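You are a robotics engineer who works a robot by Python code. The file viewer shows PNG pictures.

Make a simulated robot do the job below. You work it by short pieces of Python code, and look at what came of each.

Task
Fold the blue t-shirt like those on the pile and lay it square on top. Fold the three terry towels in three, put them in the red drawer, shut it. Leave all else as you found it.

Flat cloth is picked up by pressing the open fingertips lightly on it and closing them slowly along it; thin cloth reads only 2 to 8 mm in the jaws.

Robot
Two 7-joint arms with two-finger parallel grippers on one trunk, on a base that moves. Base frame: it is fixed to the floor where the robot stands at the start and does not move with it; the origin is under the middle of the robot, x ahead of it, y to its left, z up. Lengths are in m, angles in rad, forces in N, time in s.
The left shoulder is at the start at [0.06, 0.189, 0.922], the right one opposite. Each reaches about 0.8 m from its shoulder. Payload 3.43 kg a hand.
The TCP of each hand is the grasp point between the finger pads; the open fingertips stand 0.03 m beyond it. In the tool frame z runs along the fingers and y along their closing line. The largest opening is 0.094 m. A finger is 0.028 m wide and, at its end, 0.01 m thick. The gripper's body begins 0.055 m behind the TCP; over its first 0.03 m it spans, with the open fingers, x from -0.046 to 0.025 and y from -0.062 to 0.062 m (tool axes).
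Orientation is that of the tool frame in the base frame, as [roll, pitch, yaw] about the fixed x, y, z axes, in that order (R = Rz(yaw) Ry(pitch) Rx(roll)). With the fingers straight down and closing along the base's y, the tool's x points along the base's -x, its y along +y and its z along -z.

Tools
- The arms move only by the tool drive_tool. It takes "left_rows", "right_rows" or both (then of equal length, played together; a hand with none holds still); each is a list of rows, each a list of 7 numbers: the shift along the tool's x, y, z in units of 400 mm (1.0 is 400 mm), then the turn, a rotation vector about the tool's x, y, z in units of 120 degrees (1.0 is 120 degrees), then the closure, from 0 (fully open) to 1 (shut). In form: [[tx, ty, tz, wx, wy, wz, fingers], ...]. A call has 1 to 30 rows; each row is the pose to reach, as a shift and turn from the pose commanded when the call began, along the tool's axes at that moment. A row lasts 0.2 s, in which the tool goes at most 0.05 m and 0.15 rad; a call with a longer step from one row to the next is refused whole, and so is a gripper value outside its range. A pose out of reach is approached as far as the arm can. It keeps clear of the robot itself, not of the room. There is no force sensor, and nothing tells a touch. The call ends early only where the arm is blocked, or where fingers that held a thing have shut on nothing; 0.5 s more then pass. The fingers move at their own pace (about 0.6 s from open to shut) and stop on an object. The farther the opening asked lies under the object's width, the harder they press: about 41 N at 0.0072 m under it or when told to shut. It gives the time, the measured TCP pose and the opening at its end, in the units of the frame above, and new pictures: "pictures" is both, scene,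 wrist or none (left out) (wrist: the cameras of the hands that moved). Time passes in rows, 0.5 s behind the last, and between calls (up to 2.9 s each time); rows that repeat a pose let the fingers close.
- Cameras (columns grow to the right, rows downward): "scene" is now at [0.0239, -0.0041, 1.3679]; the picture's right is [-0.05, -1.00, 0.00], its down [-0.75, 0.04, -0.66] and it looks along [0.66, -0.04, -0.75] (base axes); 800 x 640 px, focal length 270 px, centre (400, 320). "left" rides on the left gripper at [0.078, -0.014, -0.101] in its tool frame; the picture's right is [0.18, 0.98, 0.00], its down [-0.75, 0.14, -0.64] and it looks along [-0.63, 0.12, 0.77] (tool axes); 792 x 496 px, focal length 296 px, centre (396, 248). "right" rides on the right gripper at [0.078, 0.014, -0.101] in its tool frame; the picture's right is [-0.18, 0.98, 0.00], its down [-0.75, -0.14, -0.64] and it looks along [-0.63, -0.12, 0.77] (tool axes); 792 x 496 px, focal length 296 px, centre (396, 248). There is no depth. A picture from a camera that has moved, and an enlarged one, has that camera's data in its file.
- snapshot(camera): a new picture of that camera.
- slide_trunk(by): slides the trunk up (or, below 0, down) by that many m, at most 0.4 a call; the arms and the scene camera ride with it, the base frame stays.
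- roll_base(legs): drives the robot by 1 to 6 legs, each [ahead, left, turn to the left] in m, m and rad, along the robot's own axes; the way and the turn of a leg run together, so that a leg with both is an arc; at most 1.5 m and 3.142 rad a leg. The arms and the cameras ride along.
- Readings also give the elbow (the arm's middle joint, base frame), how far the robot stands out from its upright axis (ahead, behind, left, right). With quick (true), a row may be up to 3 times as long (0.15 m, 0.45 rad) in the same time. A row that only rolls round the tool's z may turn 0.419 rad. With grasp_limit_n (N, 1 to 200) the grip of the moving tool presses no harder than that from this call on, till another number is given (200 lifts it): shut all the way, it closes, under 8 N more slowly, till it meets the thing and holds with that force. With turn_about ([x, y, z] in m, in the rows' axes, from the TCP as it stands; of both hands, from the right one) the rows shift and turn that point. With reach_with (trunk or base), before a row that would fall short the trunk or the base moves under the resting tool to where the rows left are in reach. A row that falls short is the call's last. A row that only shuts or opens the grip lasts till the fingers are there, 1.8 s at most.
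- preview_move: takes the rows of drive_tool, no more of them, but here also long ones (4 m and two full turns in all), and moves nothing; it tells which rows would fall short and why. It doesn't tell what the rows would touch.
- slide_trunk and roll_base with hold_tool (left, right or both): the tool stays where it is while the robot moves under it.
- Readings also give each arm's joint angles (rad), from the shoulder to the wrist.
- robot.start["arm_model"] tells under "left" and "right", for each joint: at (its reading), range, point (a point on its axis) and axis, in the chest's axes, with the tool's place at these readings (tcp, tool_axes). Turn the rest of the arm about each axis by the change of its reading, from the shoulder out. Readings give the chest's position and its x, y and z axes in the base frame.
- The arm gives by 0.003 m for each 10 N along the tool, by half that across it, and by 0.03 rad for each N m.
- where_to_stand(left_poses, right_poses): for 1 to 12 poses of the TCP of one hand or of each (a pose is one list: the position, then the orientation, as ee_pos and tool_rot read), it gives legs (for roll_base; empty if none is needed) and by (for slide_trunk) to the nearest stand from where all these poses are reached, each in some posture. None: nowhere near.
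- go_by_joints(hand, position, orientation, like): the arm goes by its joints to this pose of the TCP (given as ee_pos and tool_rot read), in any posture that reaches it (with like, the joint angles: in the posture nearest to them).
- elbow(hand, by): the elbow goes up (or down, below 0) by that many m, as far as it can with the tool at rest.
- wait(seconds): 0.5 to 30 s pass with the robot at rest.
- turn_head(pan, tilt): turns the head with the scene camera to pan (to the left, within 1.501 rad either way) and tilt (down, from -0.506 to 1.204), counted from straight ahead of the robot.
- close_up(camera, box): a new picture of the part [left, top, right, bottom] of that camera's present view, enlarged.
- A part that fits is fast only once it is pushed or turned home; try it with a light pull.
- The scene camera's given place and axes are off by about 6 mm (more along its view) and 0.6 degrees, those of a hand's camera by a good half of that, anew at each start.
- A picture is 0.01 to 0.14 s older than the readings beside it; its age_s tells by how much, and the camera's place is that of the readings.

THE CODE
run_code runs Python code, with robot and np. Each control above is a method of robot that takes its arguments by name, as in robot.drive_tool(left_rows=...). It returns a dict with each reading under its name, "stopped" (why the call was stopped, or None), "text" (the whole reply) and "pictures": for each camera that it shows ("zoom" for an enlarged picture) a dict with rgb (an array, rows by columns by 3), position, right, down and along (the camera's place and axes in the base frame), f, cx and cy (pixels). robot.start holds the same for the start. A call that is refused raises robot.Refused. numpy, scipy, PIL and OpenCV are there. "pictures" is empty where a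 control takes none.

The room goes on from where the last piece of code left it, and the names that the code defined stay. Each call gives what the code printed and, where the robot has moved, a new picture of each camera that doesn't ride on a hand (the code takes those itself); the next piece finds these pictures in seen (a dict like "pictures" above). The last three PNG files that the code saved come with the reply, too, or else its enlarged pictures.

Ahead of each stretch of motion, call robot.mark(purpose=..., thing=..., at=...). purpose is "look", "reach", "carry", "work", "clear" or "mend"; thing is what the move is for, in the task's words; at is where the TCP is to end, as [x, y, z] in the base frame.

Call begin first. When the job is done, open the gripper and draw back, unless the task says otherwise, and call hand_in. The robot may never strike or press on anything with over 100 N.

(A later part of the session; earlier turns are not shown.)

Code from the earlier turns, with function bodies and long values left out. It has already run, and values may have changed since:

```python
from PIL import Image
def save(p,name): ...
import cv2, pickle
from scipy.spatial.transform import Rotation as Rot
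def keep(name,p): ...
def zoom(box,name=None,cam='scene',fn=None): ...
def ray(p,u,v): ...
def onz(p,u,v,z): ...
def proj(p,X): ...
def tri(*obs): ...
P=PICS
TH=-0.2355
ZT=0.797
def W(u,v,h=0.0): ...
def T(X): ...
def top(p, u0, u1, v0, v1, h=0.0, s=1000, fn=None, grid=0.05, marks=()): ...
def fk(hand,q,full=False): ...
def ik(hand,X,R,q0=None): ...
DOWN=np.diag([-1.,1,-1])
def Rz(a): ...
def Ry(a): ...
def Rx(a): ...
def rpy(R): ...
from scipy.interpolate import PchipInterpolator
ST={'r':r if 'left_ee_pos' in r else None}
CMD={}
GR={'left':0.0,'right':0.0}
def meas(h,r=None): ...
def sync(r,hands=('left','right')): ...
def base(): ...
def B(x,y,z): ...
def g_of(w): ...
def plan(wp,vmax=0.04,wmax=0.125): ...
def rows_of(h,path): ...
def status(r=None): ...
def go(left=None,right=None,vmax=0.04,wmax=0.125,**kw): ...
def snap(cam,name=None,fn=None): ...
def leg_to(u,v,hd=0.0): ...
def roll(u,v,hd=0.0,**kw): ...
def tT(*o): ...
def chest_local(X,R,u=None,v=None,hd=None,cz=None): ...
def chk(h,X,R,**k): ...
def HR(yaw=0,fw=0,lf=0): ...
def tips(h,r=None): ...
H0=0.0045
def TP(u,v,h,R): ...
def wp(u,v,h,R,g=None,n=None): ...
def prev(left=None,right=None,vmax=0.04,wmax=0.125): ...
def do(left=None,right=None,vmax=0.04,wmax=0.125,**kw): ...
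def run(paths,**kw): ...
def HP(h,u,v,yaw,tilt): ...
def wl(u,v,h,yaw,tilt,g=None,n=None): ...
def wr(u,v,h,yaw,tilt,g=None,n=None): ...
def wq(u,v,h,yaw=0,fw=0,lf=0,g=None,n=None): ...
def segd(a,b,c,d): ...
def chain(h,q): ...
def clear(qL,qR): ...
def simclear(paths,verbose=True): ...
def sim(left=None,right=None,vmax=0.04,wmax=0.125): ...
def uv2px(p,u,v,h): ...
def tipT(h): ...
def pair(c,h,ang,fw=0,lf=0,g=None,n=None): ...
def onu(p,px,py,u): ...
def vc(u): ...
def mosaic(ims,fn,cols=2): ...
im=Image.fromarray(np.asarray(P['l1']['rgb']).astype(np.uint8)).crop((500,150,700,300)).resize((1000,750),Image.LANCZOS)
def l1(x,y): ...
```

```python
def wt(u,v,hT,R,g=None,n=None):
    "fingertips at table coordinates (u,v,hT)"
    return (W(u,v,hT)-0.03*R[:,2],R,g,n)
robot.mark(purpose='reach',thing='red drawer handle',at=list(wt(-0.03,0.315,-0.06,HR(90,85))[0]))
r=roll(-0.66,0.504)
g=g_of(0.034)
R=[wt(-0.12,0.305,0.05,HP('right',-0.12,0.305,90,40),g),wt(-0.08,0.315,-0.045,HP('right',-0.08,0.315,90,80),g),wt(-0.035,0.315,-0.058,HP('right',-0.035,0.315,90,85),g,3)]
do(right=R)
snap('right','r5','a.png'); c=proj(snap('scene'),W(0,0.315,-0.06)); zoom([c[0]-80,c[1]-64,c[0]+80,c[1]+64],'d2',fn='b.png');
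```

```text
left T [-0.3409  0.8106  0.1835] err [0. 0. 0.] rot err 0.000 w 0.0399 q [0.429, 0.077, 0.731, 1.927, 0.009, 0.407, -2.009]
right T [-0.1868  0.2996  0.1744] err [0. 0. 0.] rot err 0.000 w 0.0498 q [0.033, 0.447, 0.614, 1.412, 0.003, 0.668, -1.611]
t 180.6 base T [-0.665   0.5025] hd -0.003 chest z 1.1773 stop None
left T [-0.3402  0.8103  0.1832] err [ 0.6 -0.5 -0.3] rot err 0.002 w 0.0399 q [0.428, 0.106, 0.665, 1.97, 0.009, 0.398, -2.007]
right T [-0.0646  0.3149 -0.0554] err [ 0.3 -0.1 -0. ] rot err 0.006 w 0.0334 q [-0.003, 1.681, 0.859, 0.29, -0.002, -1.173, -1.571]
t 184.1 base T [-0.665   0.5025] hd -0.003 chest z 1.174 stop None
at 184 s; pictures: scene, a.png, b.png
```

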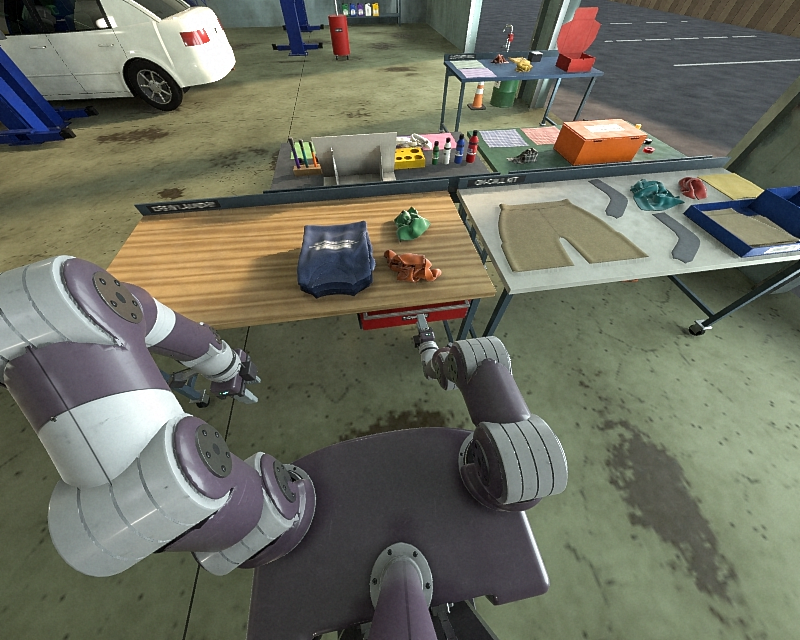

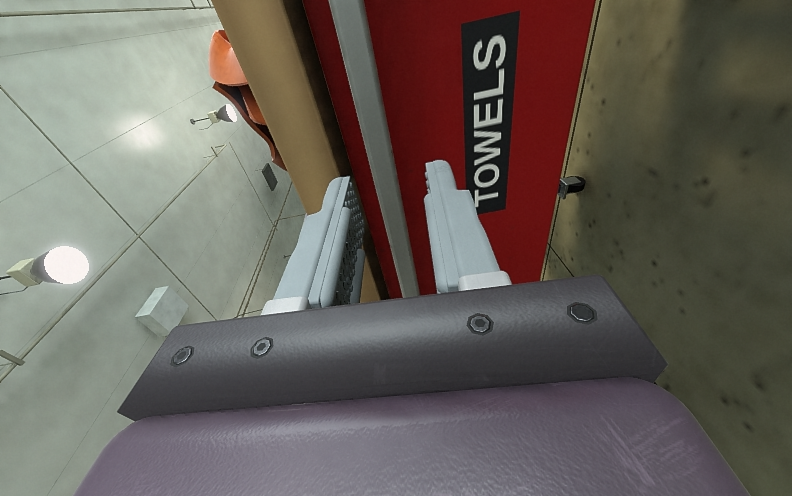

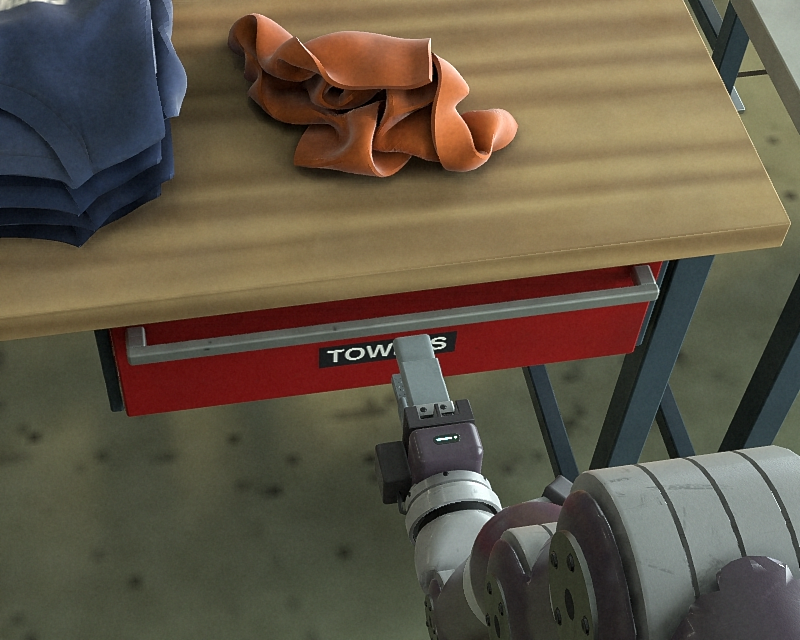

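```python
for pt in [(329,2),(361,2),(382,200),(400,200),(400,290),(416,290)]: print(pt,onu(P['r5'],*pt,-0.008).round(4))
print('table bottom edge',onu(P['r5'],283,2,0.008).round(4),'top',onu(P['r5'],215,2,0.008).round(4))
for h in (-0.055,-0.06,-0.066):
    print(h,[T(onz(P['d2'],*pt,ZT+h)).round(4) for pt in [(400,316),(400,324),(400,334)]])
print('label',tT((P['r5'],463,24),(P['d2'],456,332)),tT((P['r5'],520,11),(P['d2'],455,351)))
```

```text
(329, 2) [-0.008   0.2322 -0.048 ]
(361, 2) [-0.008   0.2345 -0.0607]
(382, 200) [-0.008   0.3265 -0.0495]
(400, 200) [-0.008   0.329  -0.0602]
(400, 290) [-0.008   0.4081 -0.0462]
(416, 290) [-0.008   0.4115 -0.0584]
table bottom edge [ 0.008   0.2282 -0.0268] top [0.008  0.2229 0.0017]
-0.055 [array([ 0.0029,  0.3165, -0.055 ]), array([-0.0051,  0.3181, -0.055 ]), array([-0.0151,  0.32  , -0.055 ])]
-0.06 [array([ 0.0066,  0.3155, -0.06  ]), array([-0.0014,  0.3171, -0.06  ]), array([-0.0115,  0.319 , -0.06  ])]
-0.066 [array([ 0.0111,  0.3143, -0.066 ]), array([ 0.003 ,  0.3159, -0.066 ]), array([-0.0071,  0.3178, -0.066 ])]
label (array([ 0.0229,  0.2565, -0.1117]), [0.0044, 0.0044]) (array([ 0.0238,  0.2556, -0.1414]), [0.0033, 0.0033])
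at 184 s; pictures: none, as the robot has not moved
```

```python
Rh=HP('right',-0.035,0.315,90,85)
robot.mark(purpose='reach',thing='red drawer handle',at=list(wt(0.010,0.315,-0.057,Rh)[0]))
do(right=[wt(-0.015,0.315,-0.056,Rh,g_of(0.028),2),wt(0.010,0.315,-0.057,Rh,None,3),(None,None,1.0,1)],grasp_limit_n=30)
snap('right','r5','a.png');
```

```text
left T [-0.34    0.8104  0.1833] err [ 0.8 -0.4 -0.2] rot err 0.002 w 0.0399 q [0.429, 0.117, 0.648, 1.981, 0.009, 0.394, -2.009]
right T [-0.0195  0.3145 -0.0542] err [ 0.3 -0.5  0.2] rot err 0.007 w 0.0144 q [-0.003, 1.847, 0.567, 0.281, -0.002, -1.044, -1.566]
t 186.5 base T [-0.665   0.5025] hd -0.003 chest z 1.1738 stop None
at 187 s; pictures: scene, a.png
```

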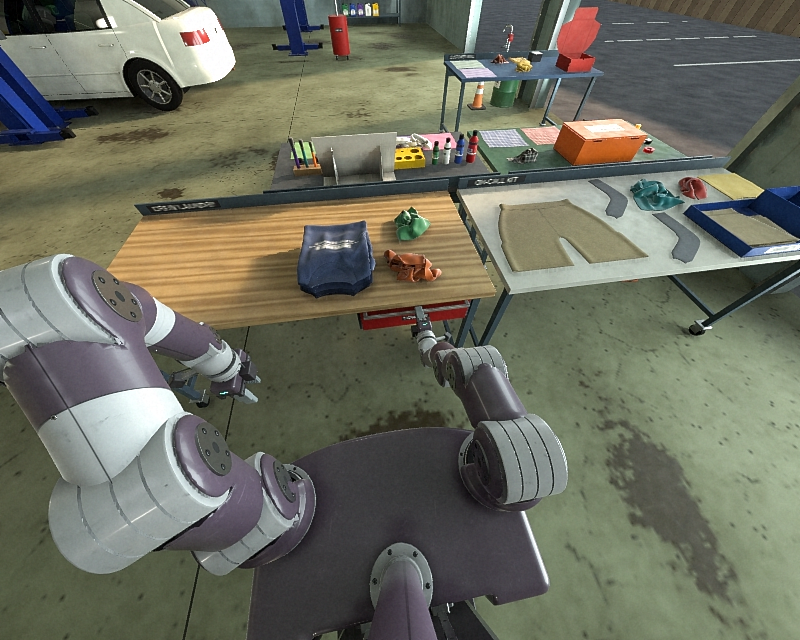

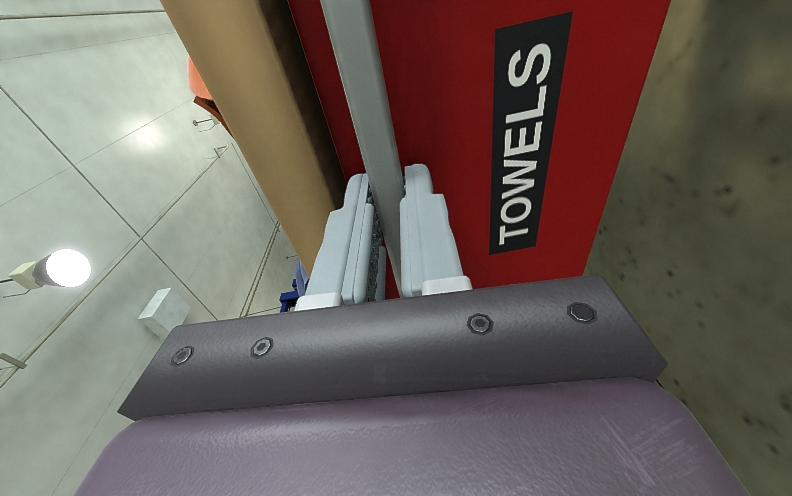

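```python
robot.mark(purpose='work',thing='red drawer, open',at=list(wt(-0.19,0.315,-0.057,Rh)[0]))
do(right=[wt(-0.01,0.315,-0.057,Rh,None,3),wt(-0.19,0.315,-0.057,Rh,None,9)])
c=proj(snap('scene'),W(-0.08,0.315,-0.1)); zoom([c[0]-90,c[1]-72,c[0]+90,c[1]+72],'d2',fn='b.png');
```

```text
left T [-0.3402  0.8102  0.1834] err [ 0.5 -0.6 -0.1] rot err 0.002 w 0.0399 q [0.429, 0.115, 0.648, 1.983, 0.009, 0.393, -2.011]
right T [-0.2146  0.3145 -0.0534] err [ 5.  -1.6  1. ] rot err 0.007 w 0.0144 q [-0.007, 1.456, 1.265, 0.569, 0.005, -1.641, -1.567]
t 189.3 base T [-0.665   0.5025] hd -0.003 chest z 1.1738 stop None
at 189 s; pictures: scene, b.png
```

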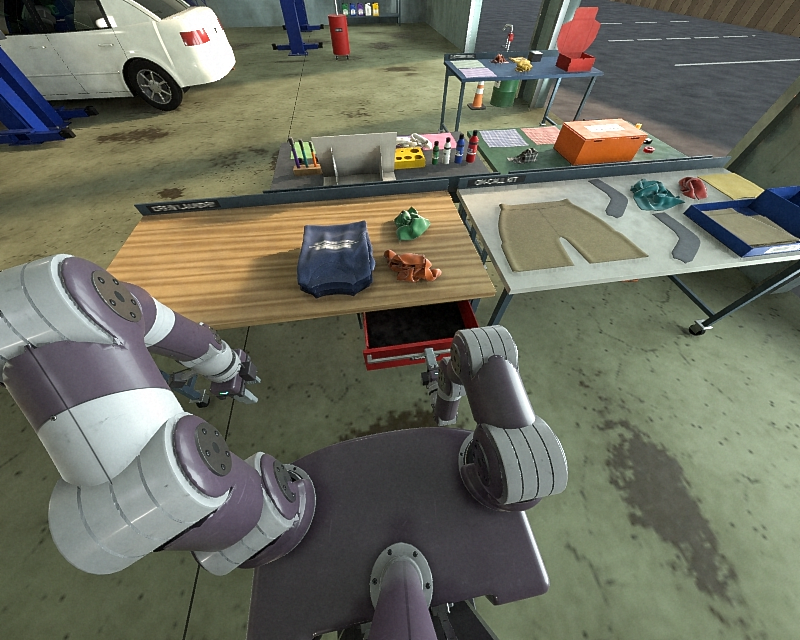

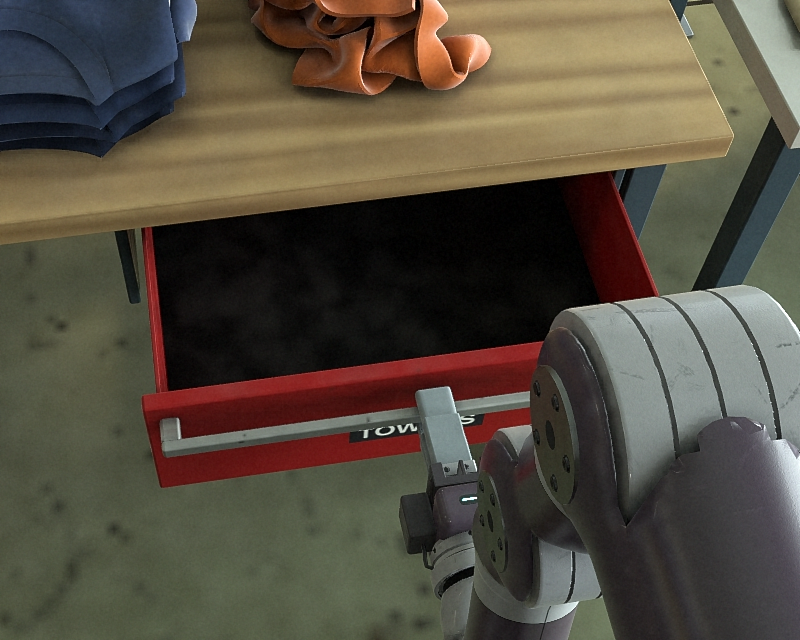

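```python
robot.mark(purpose='work',thing='red drawer, open',at=list(wt(-0.29,0.315,-0.057,Rh)[0]))
do(right=[wt(-0.29,0.315,-0.057,Rh,None,8)])
c=proj(snap('scene'),W(-0.1,0.315,-0.1)); zoom([c[0]-90,c[1]-72,c[0]+90,c[1]+72],'d2',fn='b.png');
```

```text
left T [-0.3396  0.8102  0.183 ] err [ 1.1 -0.7 -0.5] rot err 0.002 w 0.0399 q [0.429, 0.075, 0.728, 1.929, 0.009, 0.407, -2.009]
right T [-0.3132  0.3143 -0.0533] err [ 6.4 -2.2  1.1] rot err 0.011 w 0.0144 q [-0.017, 1.506, 1.45, 0.559, 0.017, -1.871, -1.562]
t 191.6 base T [-0.665   0.5025] hd -0.003 chest z 1.1761 stop None
at 192 s; pictures: scene, b.png
```

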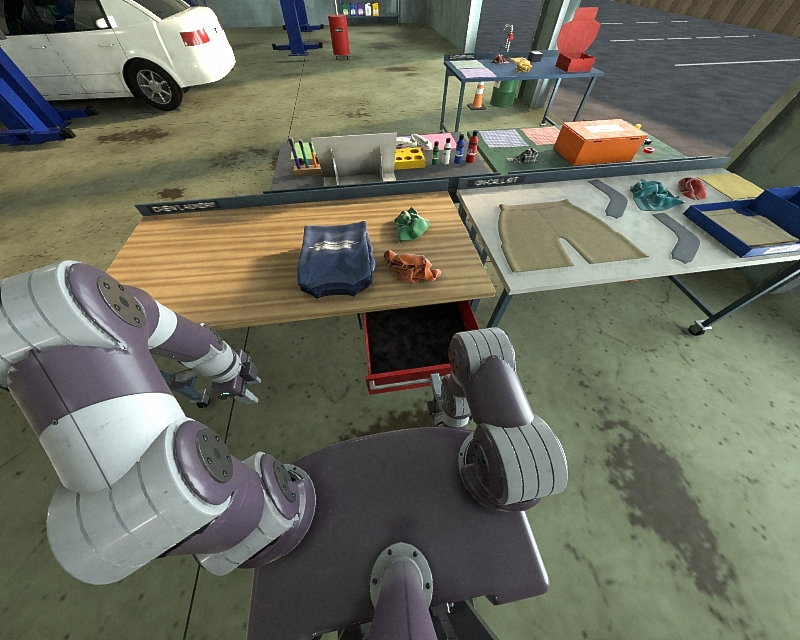

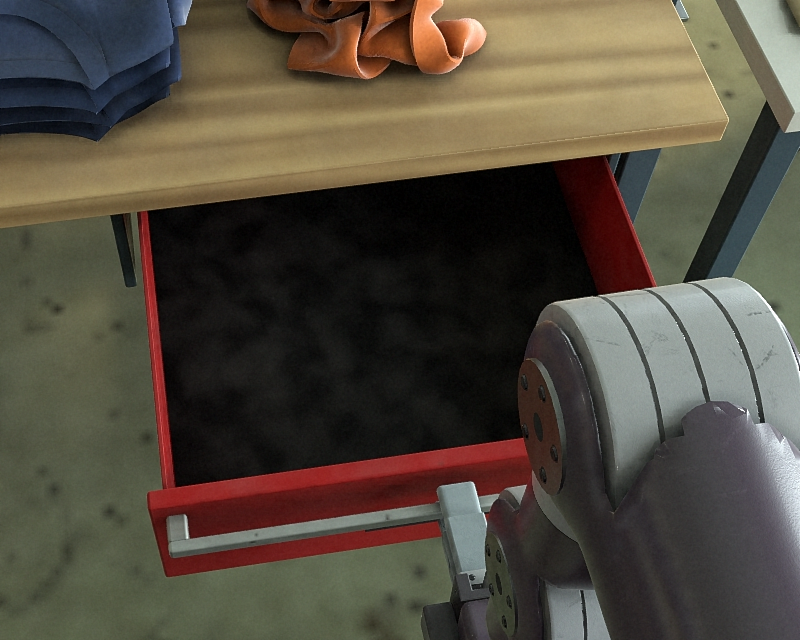

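```python
robot.mark(purpose='clear',thing='red drawer handle',at=list(B(0.33,-0.31,0.98)))
sync(ST['r'],['right']); t0=T(CMD['right'][0]+0.03*CMD['right'][1][:,2]); print(t0)
g=g_of(0.04)
R=[wt(t0[0],t0[1],t0[2],Rh,g,2),wt(t0[0]-0.035,t0[1],t0[2]+0.003,HP('right',-0.32,0.315,90,78),g,2),wt(t0[0]-0.045,0.29,0.02,HP('right',-0.33,0.29,90,50),g),(B(0.33,-0.31,0.98),Rz(base()[2]+np.pi/2)@DOWN,g)]
do(right=R,grasp_limit_n=200)
zoom([620,150,790,260],'oc1',fn='a.png')
for nm,pt in dict(teal=(655,200),red=(692,190),yellow=(733,186)).items(): print(nm,T(onz(snap('scene'),*pt,ZT+0.02)))
```

```text
[-0.2833  0.3144 -0.0556]
15 rows; right hand would fall short: row 7, 8, 9, 10, 11, 12, 13, 14, 15 (row 7: the arm would meet the robot's body; short by 0.017 m and 0.07 rad; another posture of the arm reaches the last pose; with reach_with the robot looks for a place from which the rows are in reach)
Traceback (most recent call last):
  File "code85", line 5, in <module>
    do(right=R,grasp_limit_n=200)
    ~~^^^^^^^^^^^^^^^^^^^^^^^^^^^
  File "code24", line 10, in do
    assert prev(left,right,vmax,wmax),'not in reach'
           ~~~~^^^^^^^^^^^^^^^^^^^^^^
AssertionError: not in reach
at 192 s; pictures: scene
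```

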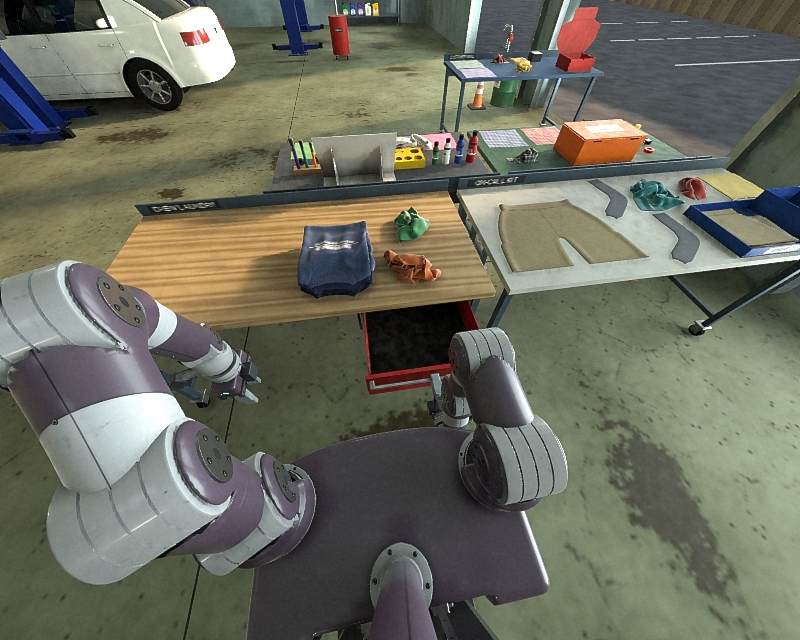

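```python
R=[wt(t0[0],t0[1],t0[2],Rh,g,2),wt(t0[0]-0.034,t0[1],t0[2]+0.003,HP('right',-0.32,0.315,90,83),g,2),wt(t0[0]-0.034,0.31,0.005,HP('right',-0.32,0.31,90,78),g,2),wt(-0.24,0.27,0.05,HP('right',-0.24,0.27,90,45),g),(B(0.36,-0.31,0.98),Rz(base()[2]+np.pi/2)@DOWN,g)]
do(right=R,grasp_limit_n=200)
zoom([620,150,790,260],'oc1',fn='a.png'); s=snap('scene')
for nm,pt in dict(teal=(655,200),red=(692,190),yellow=(733,186)).items(): print(nm,T(onz(s,*pt,ZT+0.02)))
```

```text
18 rows; right hand would fall short: row 17, 18 (row 17: the arm can't take that pose from this posture; short by 0.02 m and 0.087 rad; another posture of the arm reaches the last pose; with reach_with the robot looks for a place from which the rows are in reach)
Traceback (most recent call last):
  File "code86", line 2, in <module>
    do(right=R,grasp_limit_n=200)
    ~~^^^^^^^^^^^^^^^^^^^^^^^^^^^
  File "code24", line 10, in do
    assert prev(left,right,vmax,wmax),'not in reach'
           ~~~~^^^^^^^^^^^^^^^^^^^^^^
AssertionError: not in reach
at 192 s; pictures: scene
```

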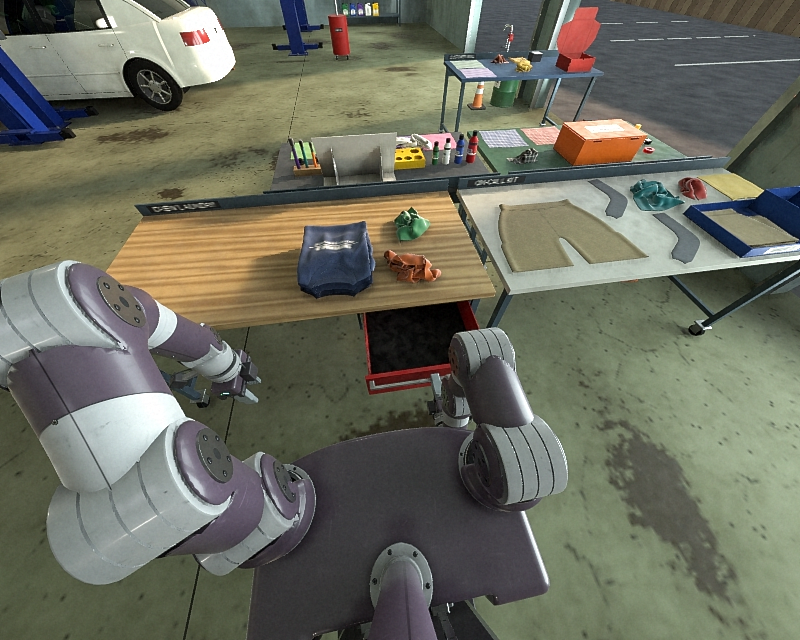

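```python
def decomp(h):
    X,R=CMD[h]; tip=X+0.03*R[:,2]; t=T(tip); sh=B(0.06,0.189 if h=='left' else -0.189,0)[:2]; d=tip[:2]-sh; d/=np.linalg.norm(d)
    tilt=np.degrees(np.arctan2(R[:2,2]@d,-R[2,2])); R0=HP(h,t[0],t[1],0,tilt); M=R0.T@R
    yaw=-np.degrees(np.arctan2(M[1,0],M[0,0]))
    q=ST['r'][h+'_joint angles']; est=np.degrees((q[6]+q[0]+q[4]*np.cos(q[5])) if h=='left' else -(q[6]+q[0]+q[4]*np.cos(q[5])))+np.degrees(base()[2]-TH)
    yaw+=360*np.round((est-yaw)/360)
    res=Rot.from_matrix(R@HP(h,t[0],t[1],yaw,tilt).T).as_rotvec()
    return np.array([t[0],t[1],t[2]-H0,yaw,tilt,GR[h]]),res
def pplan(left=None,right=None,vmax=0.04,wmax=0.135):
    """waypoints (u,v,h,yaw,tilt,width or None[,n]) of the fingertips; None keeps a value; width 0 shuts"""
    W_={h:w for h,w in (('left',left),('right',right)) if w}; K=len(next(iter(W_.values()))); S={}; RES={}; ns=np.ones(K); fixed=[0]*K
    for h,ws in W_.items():
        s0,RES[h]=decomp(h); s=[s0]
        for k,w in enumerate(ws):
            a=s[-1].copy()
            for i in range(5):
                if w[i] is not None: a[i]=w[i]
            if w[5] is not None: a[5]=g_of(w[5])
            if len(w)>6 and w[6]: fixed[k]=max(fixed[k],w[6])
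            ns[k]=max(ns[k],np.linalg.norm(a[:3]-s[-1][:3])/vmax,np.radians(np.hypot(*(a[3:5]-s[-1][3:5])))/wmax); s.append(a)
        S[h]=np.array(s)
    ns=np.array([max(fixed[k],int(np.ceil(ns[k]-1e-6))) for k in range(K)])
    for it in range(80):
        t=np.r_[0,np.cumsum(ns)]; tt=np.arange(1,t[-1]+1); out={}; bad=set()
        for h,s in S.items():
            A=np.array([np.interp(tt,t,s[:,i]) for i in range(6)]).T
            if K>1: A[:,:3]=PchipInterpolator(t,s[:,:3])(tt)
            p=[]; Xp,Rp=CMD[h]
            for j,a in zip(tt,A):
                R=Rot.from_rotvec(RES[h]*max(0,1-j/max(t[1],3))).as_matrix()@HP(h,*a[:2],a[3],a[4]); X=TP(a[0],a[1],a[2],R)
                if np.linalg.norm(X-Xp)>0.0485 or Rot.from_matrix(R@Rp.T).magnitude()>0.148: bad.add(int(np.searchsorted(t,j,side='left')-1))
                p.append((X,R,a[5])); Xp,Rp=X,R
            out[h]=p
        if not bad: break
        for k in bad: ns[k]+=1
    return out
def pprev(paths,quiet=False):
    n=len(next(iter(paths.values()))); idx=np.unique(np.round(np.linspace(0,n-1,min(n,30))).astype(int))
    r=robot.preview_move(**{h+'_rows':rows_of(h,[p[i] for i in idx]) for h,p in paths.items()}); ok='short' not in r['text']
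    if not ok and not quiet: print(n,'rows;',r['text'])
    return ok
def mv(left=None,right=None,vmax=0.04,wmax=0.135,purpose=None,thing=None,minclear=0.112,dry=False,**kw):
    paths=pplan(left,right,vmax,wmax); ok=pprev(paths); c=simclear(paths,False)
    print('rows',len(next(iter(paths.values()))),'clearance',c)
    if dry: return ok and c>=minclear
    assert ok,'not in reach'; assert c>=minclear,'arms too close'
    if purpose: robot.mark(purpose=purpose,thing=thing,at=[float(x) for x in next(iter(paths.values()))[-1][0]])
    return run(paths,**kw)
print(decomp('right'),decomp('left'))
hb=t0[2]-H0
mv(right=[(None,None,None,None,None,0.04,2),(t0[0]-0.034,None,hb+0.003,90,83,None,2),(None,0.31,0.0,90,78,None,2),(-0.24,0.27,0.05,90,45,None),(-0.30,0.19,0.15,90,0,None)],purpose='clear',thing='red drawer handle',grasp_limit_n=200)
zoom([620,150,790,260],'oc1',fn='a.png'); s=snap('scene')
for nm,pt in dict(teal=(655,200),red=(692,190),yellow=(733,186)).items(): print(nm,T(onz(s,*pt,ZT+0.02)))
```

```text
(array([-0.2833,  0.3144, -0.0601, 90.0631, 85.6339,  1.    ]), array([-0.0001,  0.    , -0.0007])) (array([ -0.3407,   0.8106,   0.149 , -90.0167,   0.1403,   0.5745]), array([-0.0032, -0.0006, -0.    ]))
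rows 17 clearance 0.378
left T [-0.3399  0.8102  0.1833] err [ 0.8 -0.7 -0.2] rot err 0.002 w 0.0399 q [0.428, 0.056, 0.785, 1.888, 0.009, 0.41, -2.007]
right T [-0.3033  0.1901  0.1825] err [-3.2  0.8 -2. ] rot err 0.014 w 0.0407 q [0.384, 0.255, 0.585, 1.862, -0.007, 0.452, -1.948]
t 196.5 base T [-0.665   0.5025] hd -0.003 chest z 1.181 stop None
teal [ 0.4929 -1.0669  0.02  ]
red [ 0.5529 -1.3406  0.02  ]
yellow [ 0.5559 -1.6033  0.02  ]
at 197 s; pictures: scene, a.png
```

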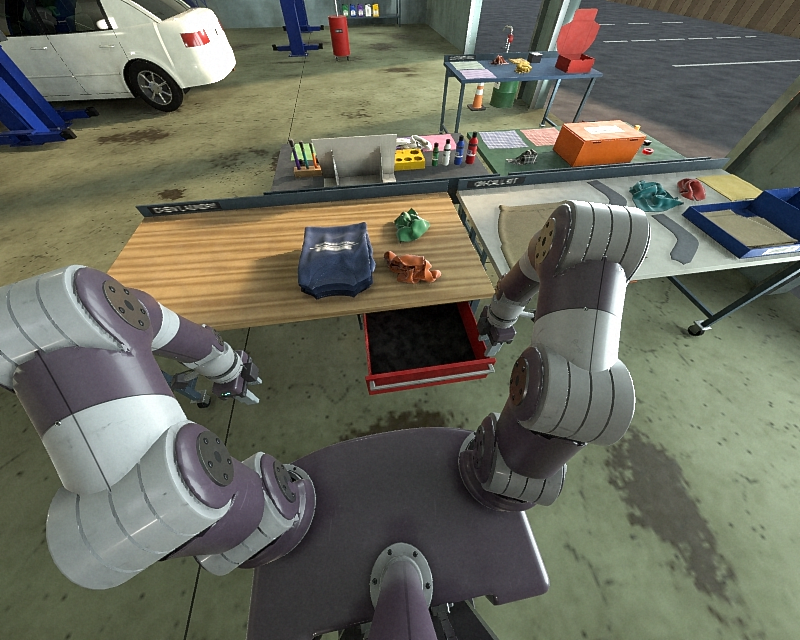

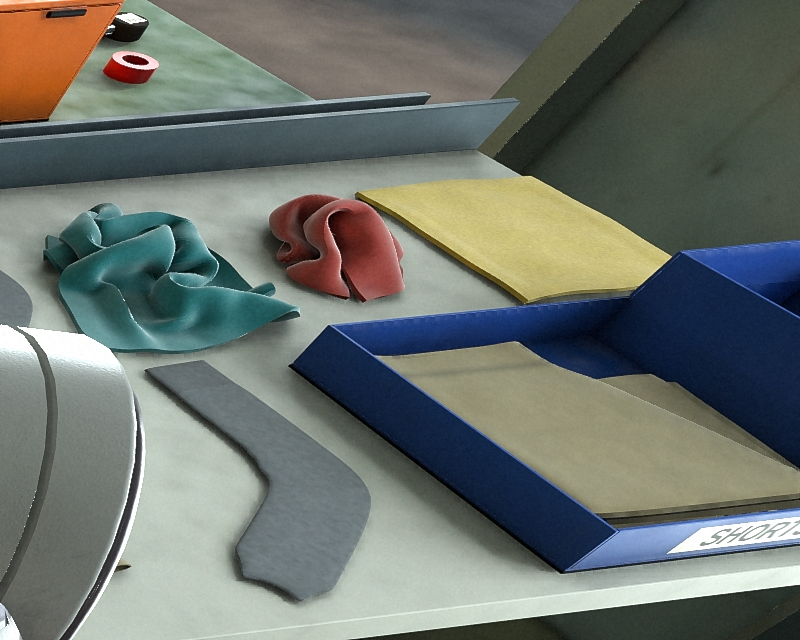

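```python
print('cord',T(onz(s,633,281,0.0)))
print('tray',tT((P['oc1'],329,326),(P['s2b'],368,400)),'bin',tT((P['oc1'],681,251),(P['s2b'],616,247)))
print('drawer floor/rim',T(onz(s,366,379,ZT-0.03)),T(onz(s,494,358,ZT-0.03)))
keep('s8',s)
robot.mark(purpose='look',thing='third terry towel',at=list(W(0.13,-1.44,0.18)))
r=robot.roll_base(legs=[leg_to(-0.24,-1.13)]); sync(r); status()
s=snap('scene','s9'); c=proj(s,W(0.52,-1.22,0.03)); zoom([c[0]-85,c[1]-68,c[0]+85,c[1]+68],'oc2',fn='a.png');
```

```text
cord [ 0.5953 -1.6397 -0.797 ]
tray (array([ 0.3724, -1.1489,  0.0459]), [0.0035, 0.0035]) bin (array([ 0.3688, -1.51  ,  0.1011]), [0.0034, 0.0034])
drawer floor/rim [-0.2708  0.5477 -0.03  ] [-0.2601  0.095  -0.03  ]
Traceback (most recent call last):
  File "code88", line 6, in <module>
    r=robot.roll_base(legs=[leg_to(-0.24,-1.13)]); sync(r); status()
Refused: -1.6319731106847943 is not a number from -1.5 to 1.5
at 197 s; pictures: none, as the robot has not moved
```

```python
def roll(u,v,hd=0.0,**kw):
    l=leg_to(u,v,hd); n=int(np.ceil(np.hypot(l[0],l[1])/1.45))
    r=robot.roll_base(legs=[[a/n for a in l]]*n,**kw); sync(r); status()
    if 'short' in r['text'] or r['stopped']: print(r['text'][-400:])
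    return r
r=roll(-0.24,-1.13)
s=snap('scene','s9'); c=proj(s,W(0.52,-1.22,0.03)); zoom([c[0]-85,c[1]-68,c[0]+85,c[1]+68],'oc2',fn='a.png');
```

```text
left T [ 0.0849 -0.8488  0.183 ] err [0. 0. 0.] rot err 0.000 w 0.0399 q [0.428, 0.054, 0.785, 1.888, 0.009, 0.41, -2.007]
right T [ 0.1107 -1.4691  0.1824] err [0. 0. 0.] rot err 0.000 w 0.0407 q [0.384, 0.253, 0.586, 1.864, -0.007, 0.449, -1.948]
t 205.3 base T [-0.247  -1.1535] hd -0.016 chest z 1.181 stop None
at 205 s; pictures: scene, a.png
```

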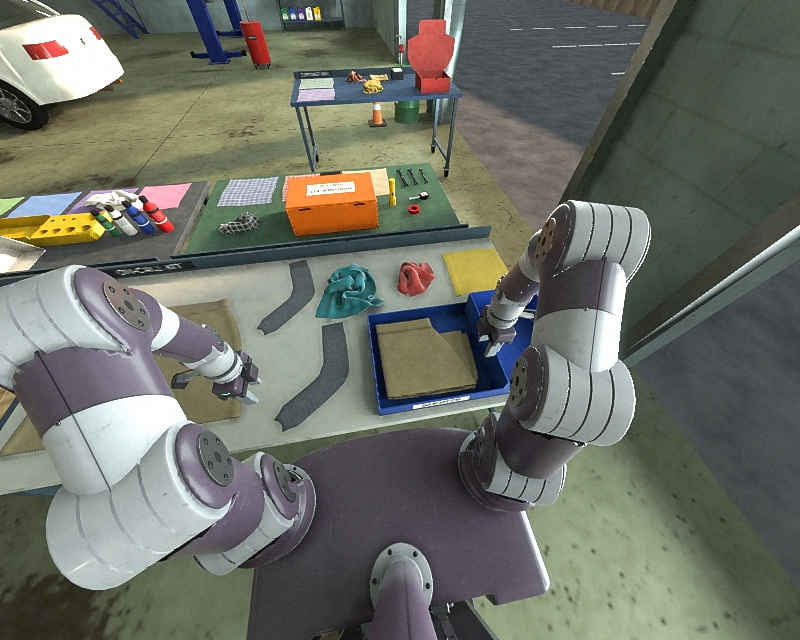

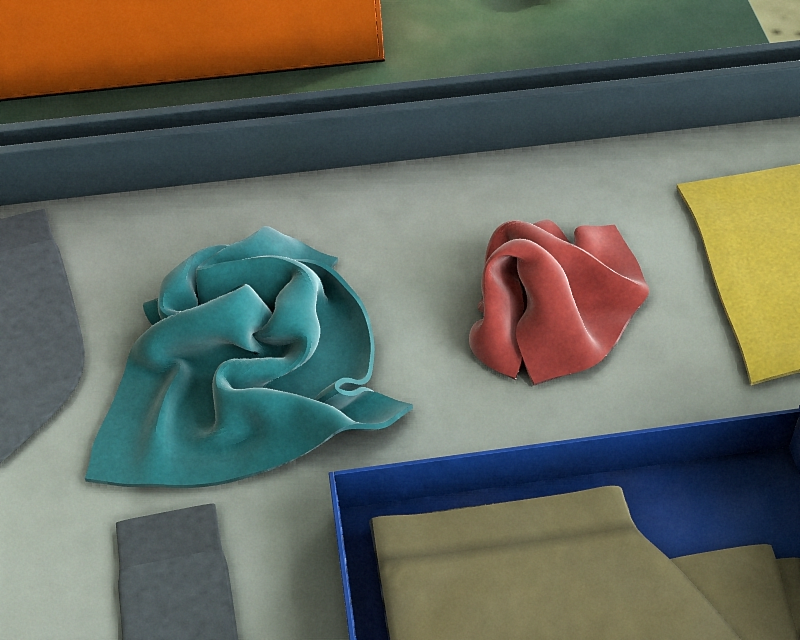

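```python
def z6(X,name=None,fn=None,w=133):
    c=proj(snap('scene'),X); return zoom([c[0]-w/2,c[1]-w*0.4,c[0]+w/2,c[1]+w*0.4],name,fn=fn)
z6(W(0.51,-1.08,0.03),'teal',fn='a.png',w=84);z6(W(0.55,-1.34,0.03),'red',fn='b.png',w=64);z6(W(0.55,-1.58,0.0),'yel',fn='c.png',w=90);
```

```text
at 205 s; pictures: a.png, b.png, c.png
```

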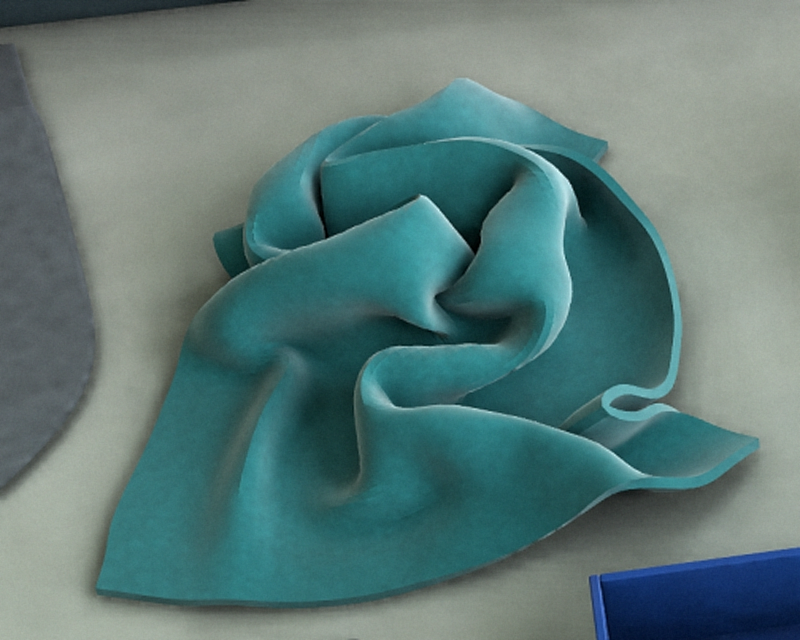

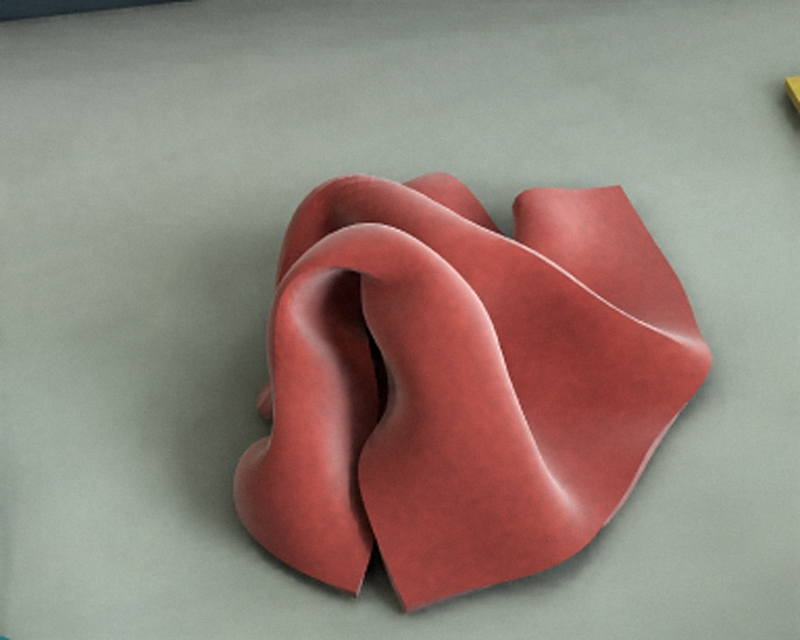

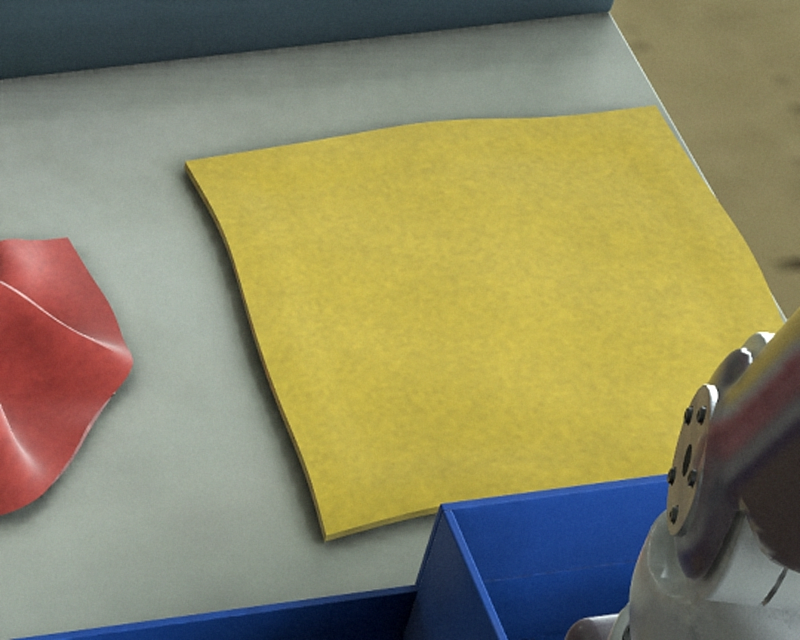

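```python
mosaic([zoom([0,175,133,250]),zoom([100,165,233,240])],'a.png',cols=1);mosaic([zoom([205,160,338,245]),zoom([320,150,453,230])],'b.png',cols=1);zoom([325,55,425,110],fn='c.png');
```

```text
at 205 s; pictures: a.png, b.png, c.png
```

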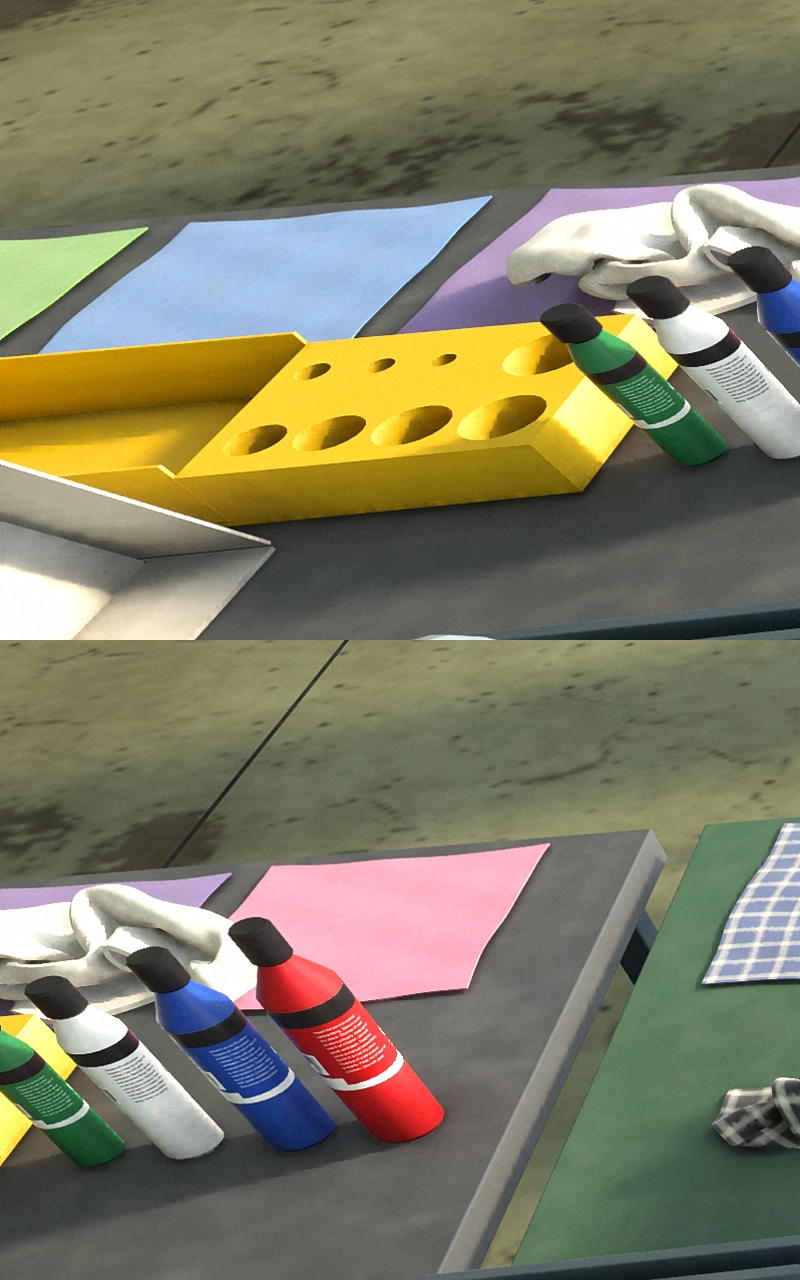

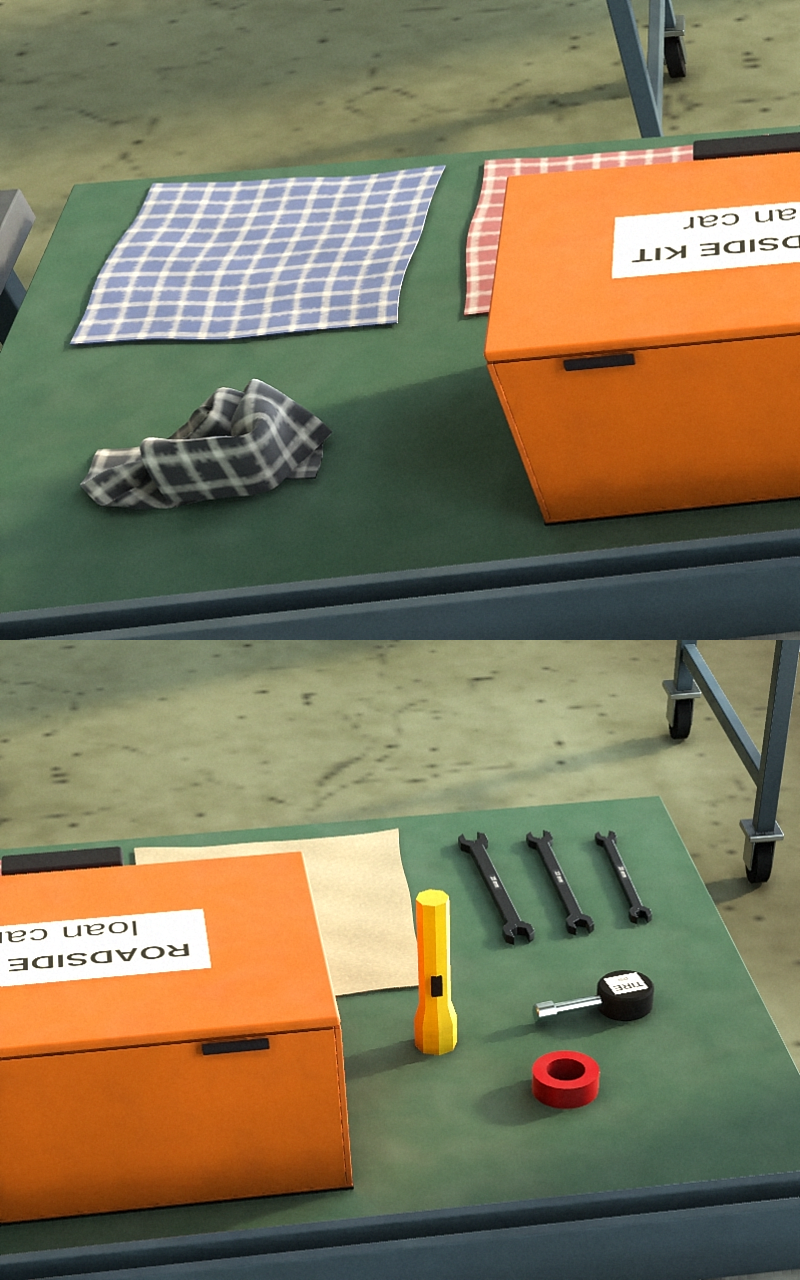

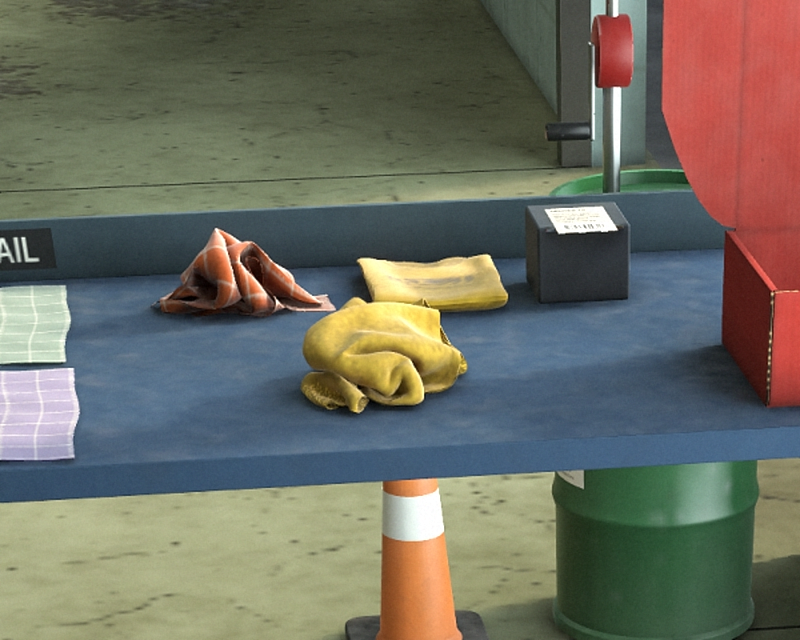

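```python
from scipy.ndimage import gaussian_filter as gf
def grain(p,cx,cy,dist,half_mm=14):
    mm=dist/p['f']*1000; r=int(half_mm/mm); I=np.asarray(p['rgb']).astype(float).mean(2); Lg=np.log(I+1); out=[]
    for a,b in ((0.8,1.6),(1.6,3.2),(3.2,6.4)):
        D=gf(Lg,a/mm)-gf(Lg,b/mm); d=D[cy-r:cy+r,cx-r:cx+r]; out.append(round(100*1.48*np.median(np.abs(d-np.median(d))),2))
    patch=cv2.resize(np.asarray(p['rgb']).astype(np.uint8)[cy-2*r:cy+2*r,cx-2*r:cx+2*r],(300,300),interpolation=cv2.INTER_CUBIC)
    return out,patch
ps=[]
for nm,p,cx,cy,d in [('yellow',P['yel'],470,300,1.19),('teal',P['teal'],470,490,1.03),('teal2',P['teal'],610,320,1.08),('red',P['red'],590,380,1.12),('green',P['s0t'],490,205,1.08),('orange',P['s0t'],300,375,0.9),('orange2',P['s2c'],350,430,1.05),('green2',P['s2c'],420,160,1.2)]:
    o,pa=grain(p,cx,cy,d); print(nm,o); ps.append(pa)
mosaic(ps,'a.png',cols=4)
print([T(onz(P['yel'],*pt,ZT+0.004)).round(3) for pt in [(186,161),(655,106),(325,536)]])
top(P['oc2'],0.33,0.75,-1.5,-0.9,h=0.02,s=1500,fn='b.png');
```

```text
yellow [np.float64(0.55), np.float64(0.46), np.float64(0.26)]
teal [np.float64(0.85), np.float64(1.23), np.float64(2.59)]
teal2 [np.float64(0.66), np.float64(0.57), np.float64(1.32)]
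red [np.float64(0.64), np.float64(0.68), np.float64(0.99)]
green [np.float64(0.63), np.float64(0.74), np.float64(2.29)]
orange [np.float64(0.6), np.float64(0.49), np.float64(1.98)]
orange2 [np.float64(0.6), np.float64(0.54), np.float64(0.38)]
green2 [np.float64(0.65), np.float64(0.7), np.float64(1.1)]
[array([ 0.677, -1.506,  0.004]), array([ 0.678, -1.757,  0.004]), array([ 0.424, -1.504,  0.004])]
at 205 s; pictures: a.png, b.png
```

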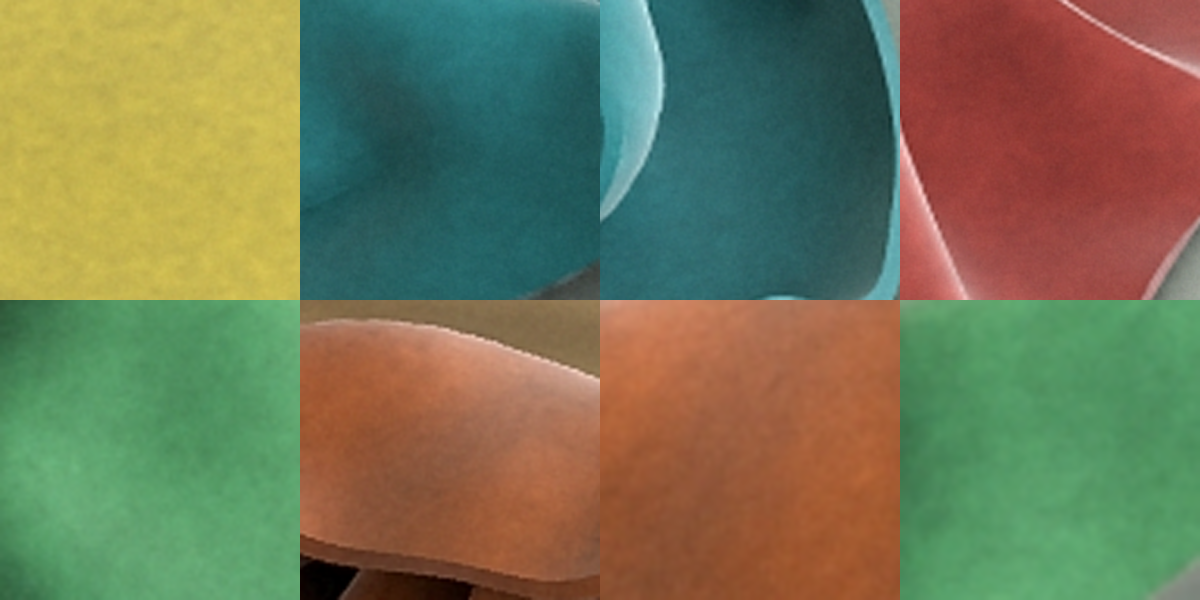

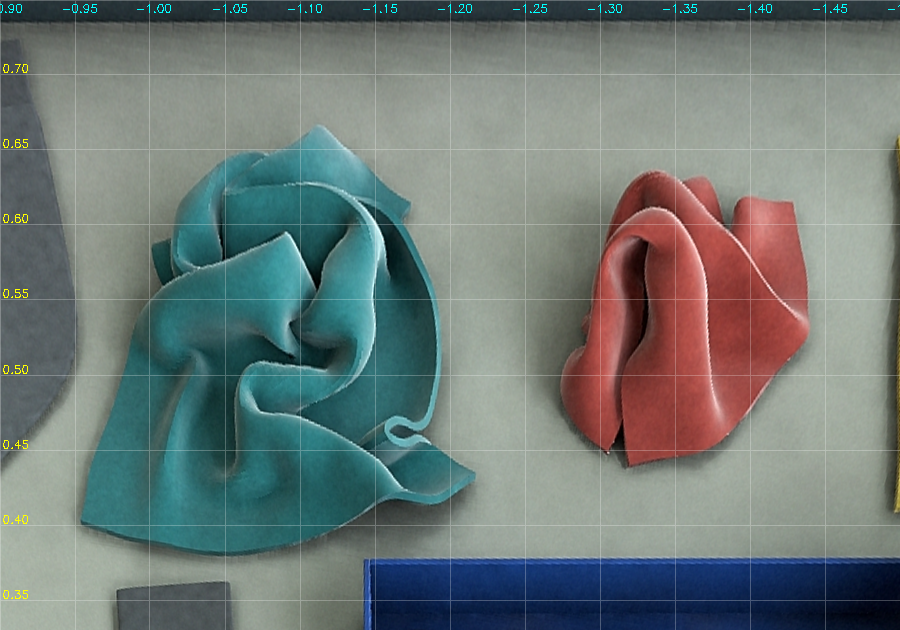

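```python
robot.mark(purpose='reach',thing='teal terry towel',at=list(W(0.25,-0.78,0.18)))
r=roll(-0.09,-1.085)
z6(W(0.50,-1.085,0.03),'teal2',fn='a.png',w=110); snap('left','l5','b.png'); snap('right','r5','c.png');
```

```text
left T [ 0.2413 -0.7756  0.1826] err [0. 0. 0.] rot err 0.000 w 0.0399 q [0.428, 0.058, 0.785, 1.887, 0.007, 0.412, -2.007]
right T [ 0.2771 -1.3955  0.1815] err [0. 0. 0.] rot err 0.000 w 0.0407 q [0.382, 0.255, 0.586, 1.862, -0.007, 0.45, -1.946]
t 207.2 base T [-0.0877 -1.0861] hd -0.001 chest z 1.1811 stop None
at 207 s; pictures: scene, a.png, b.png, c.png
```

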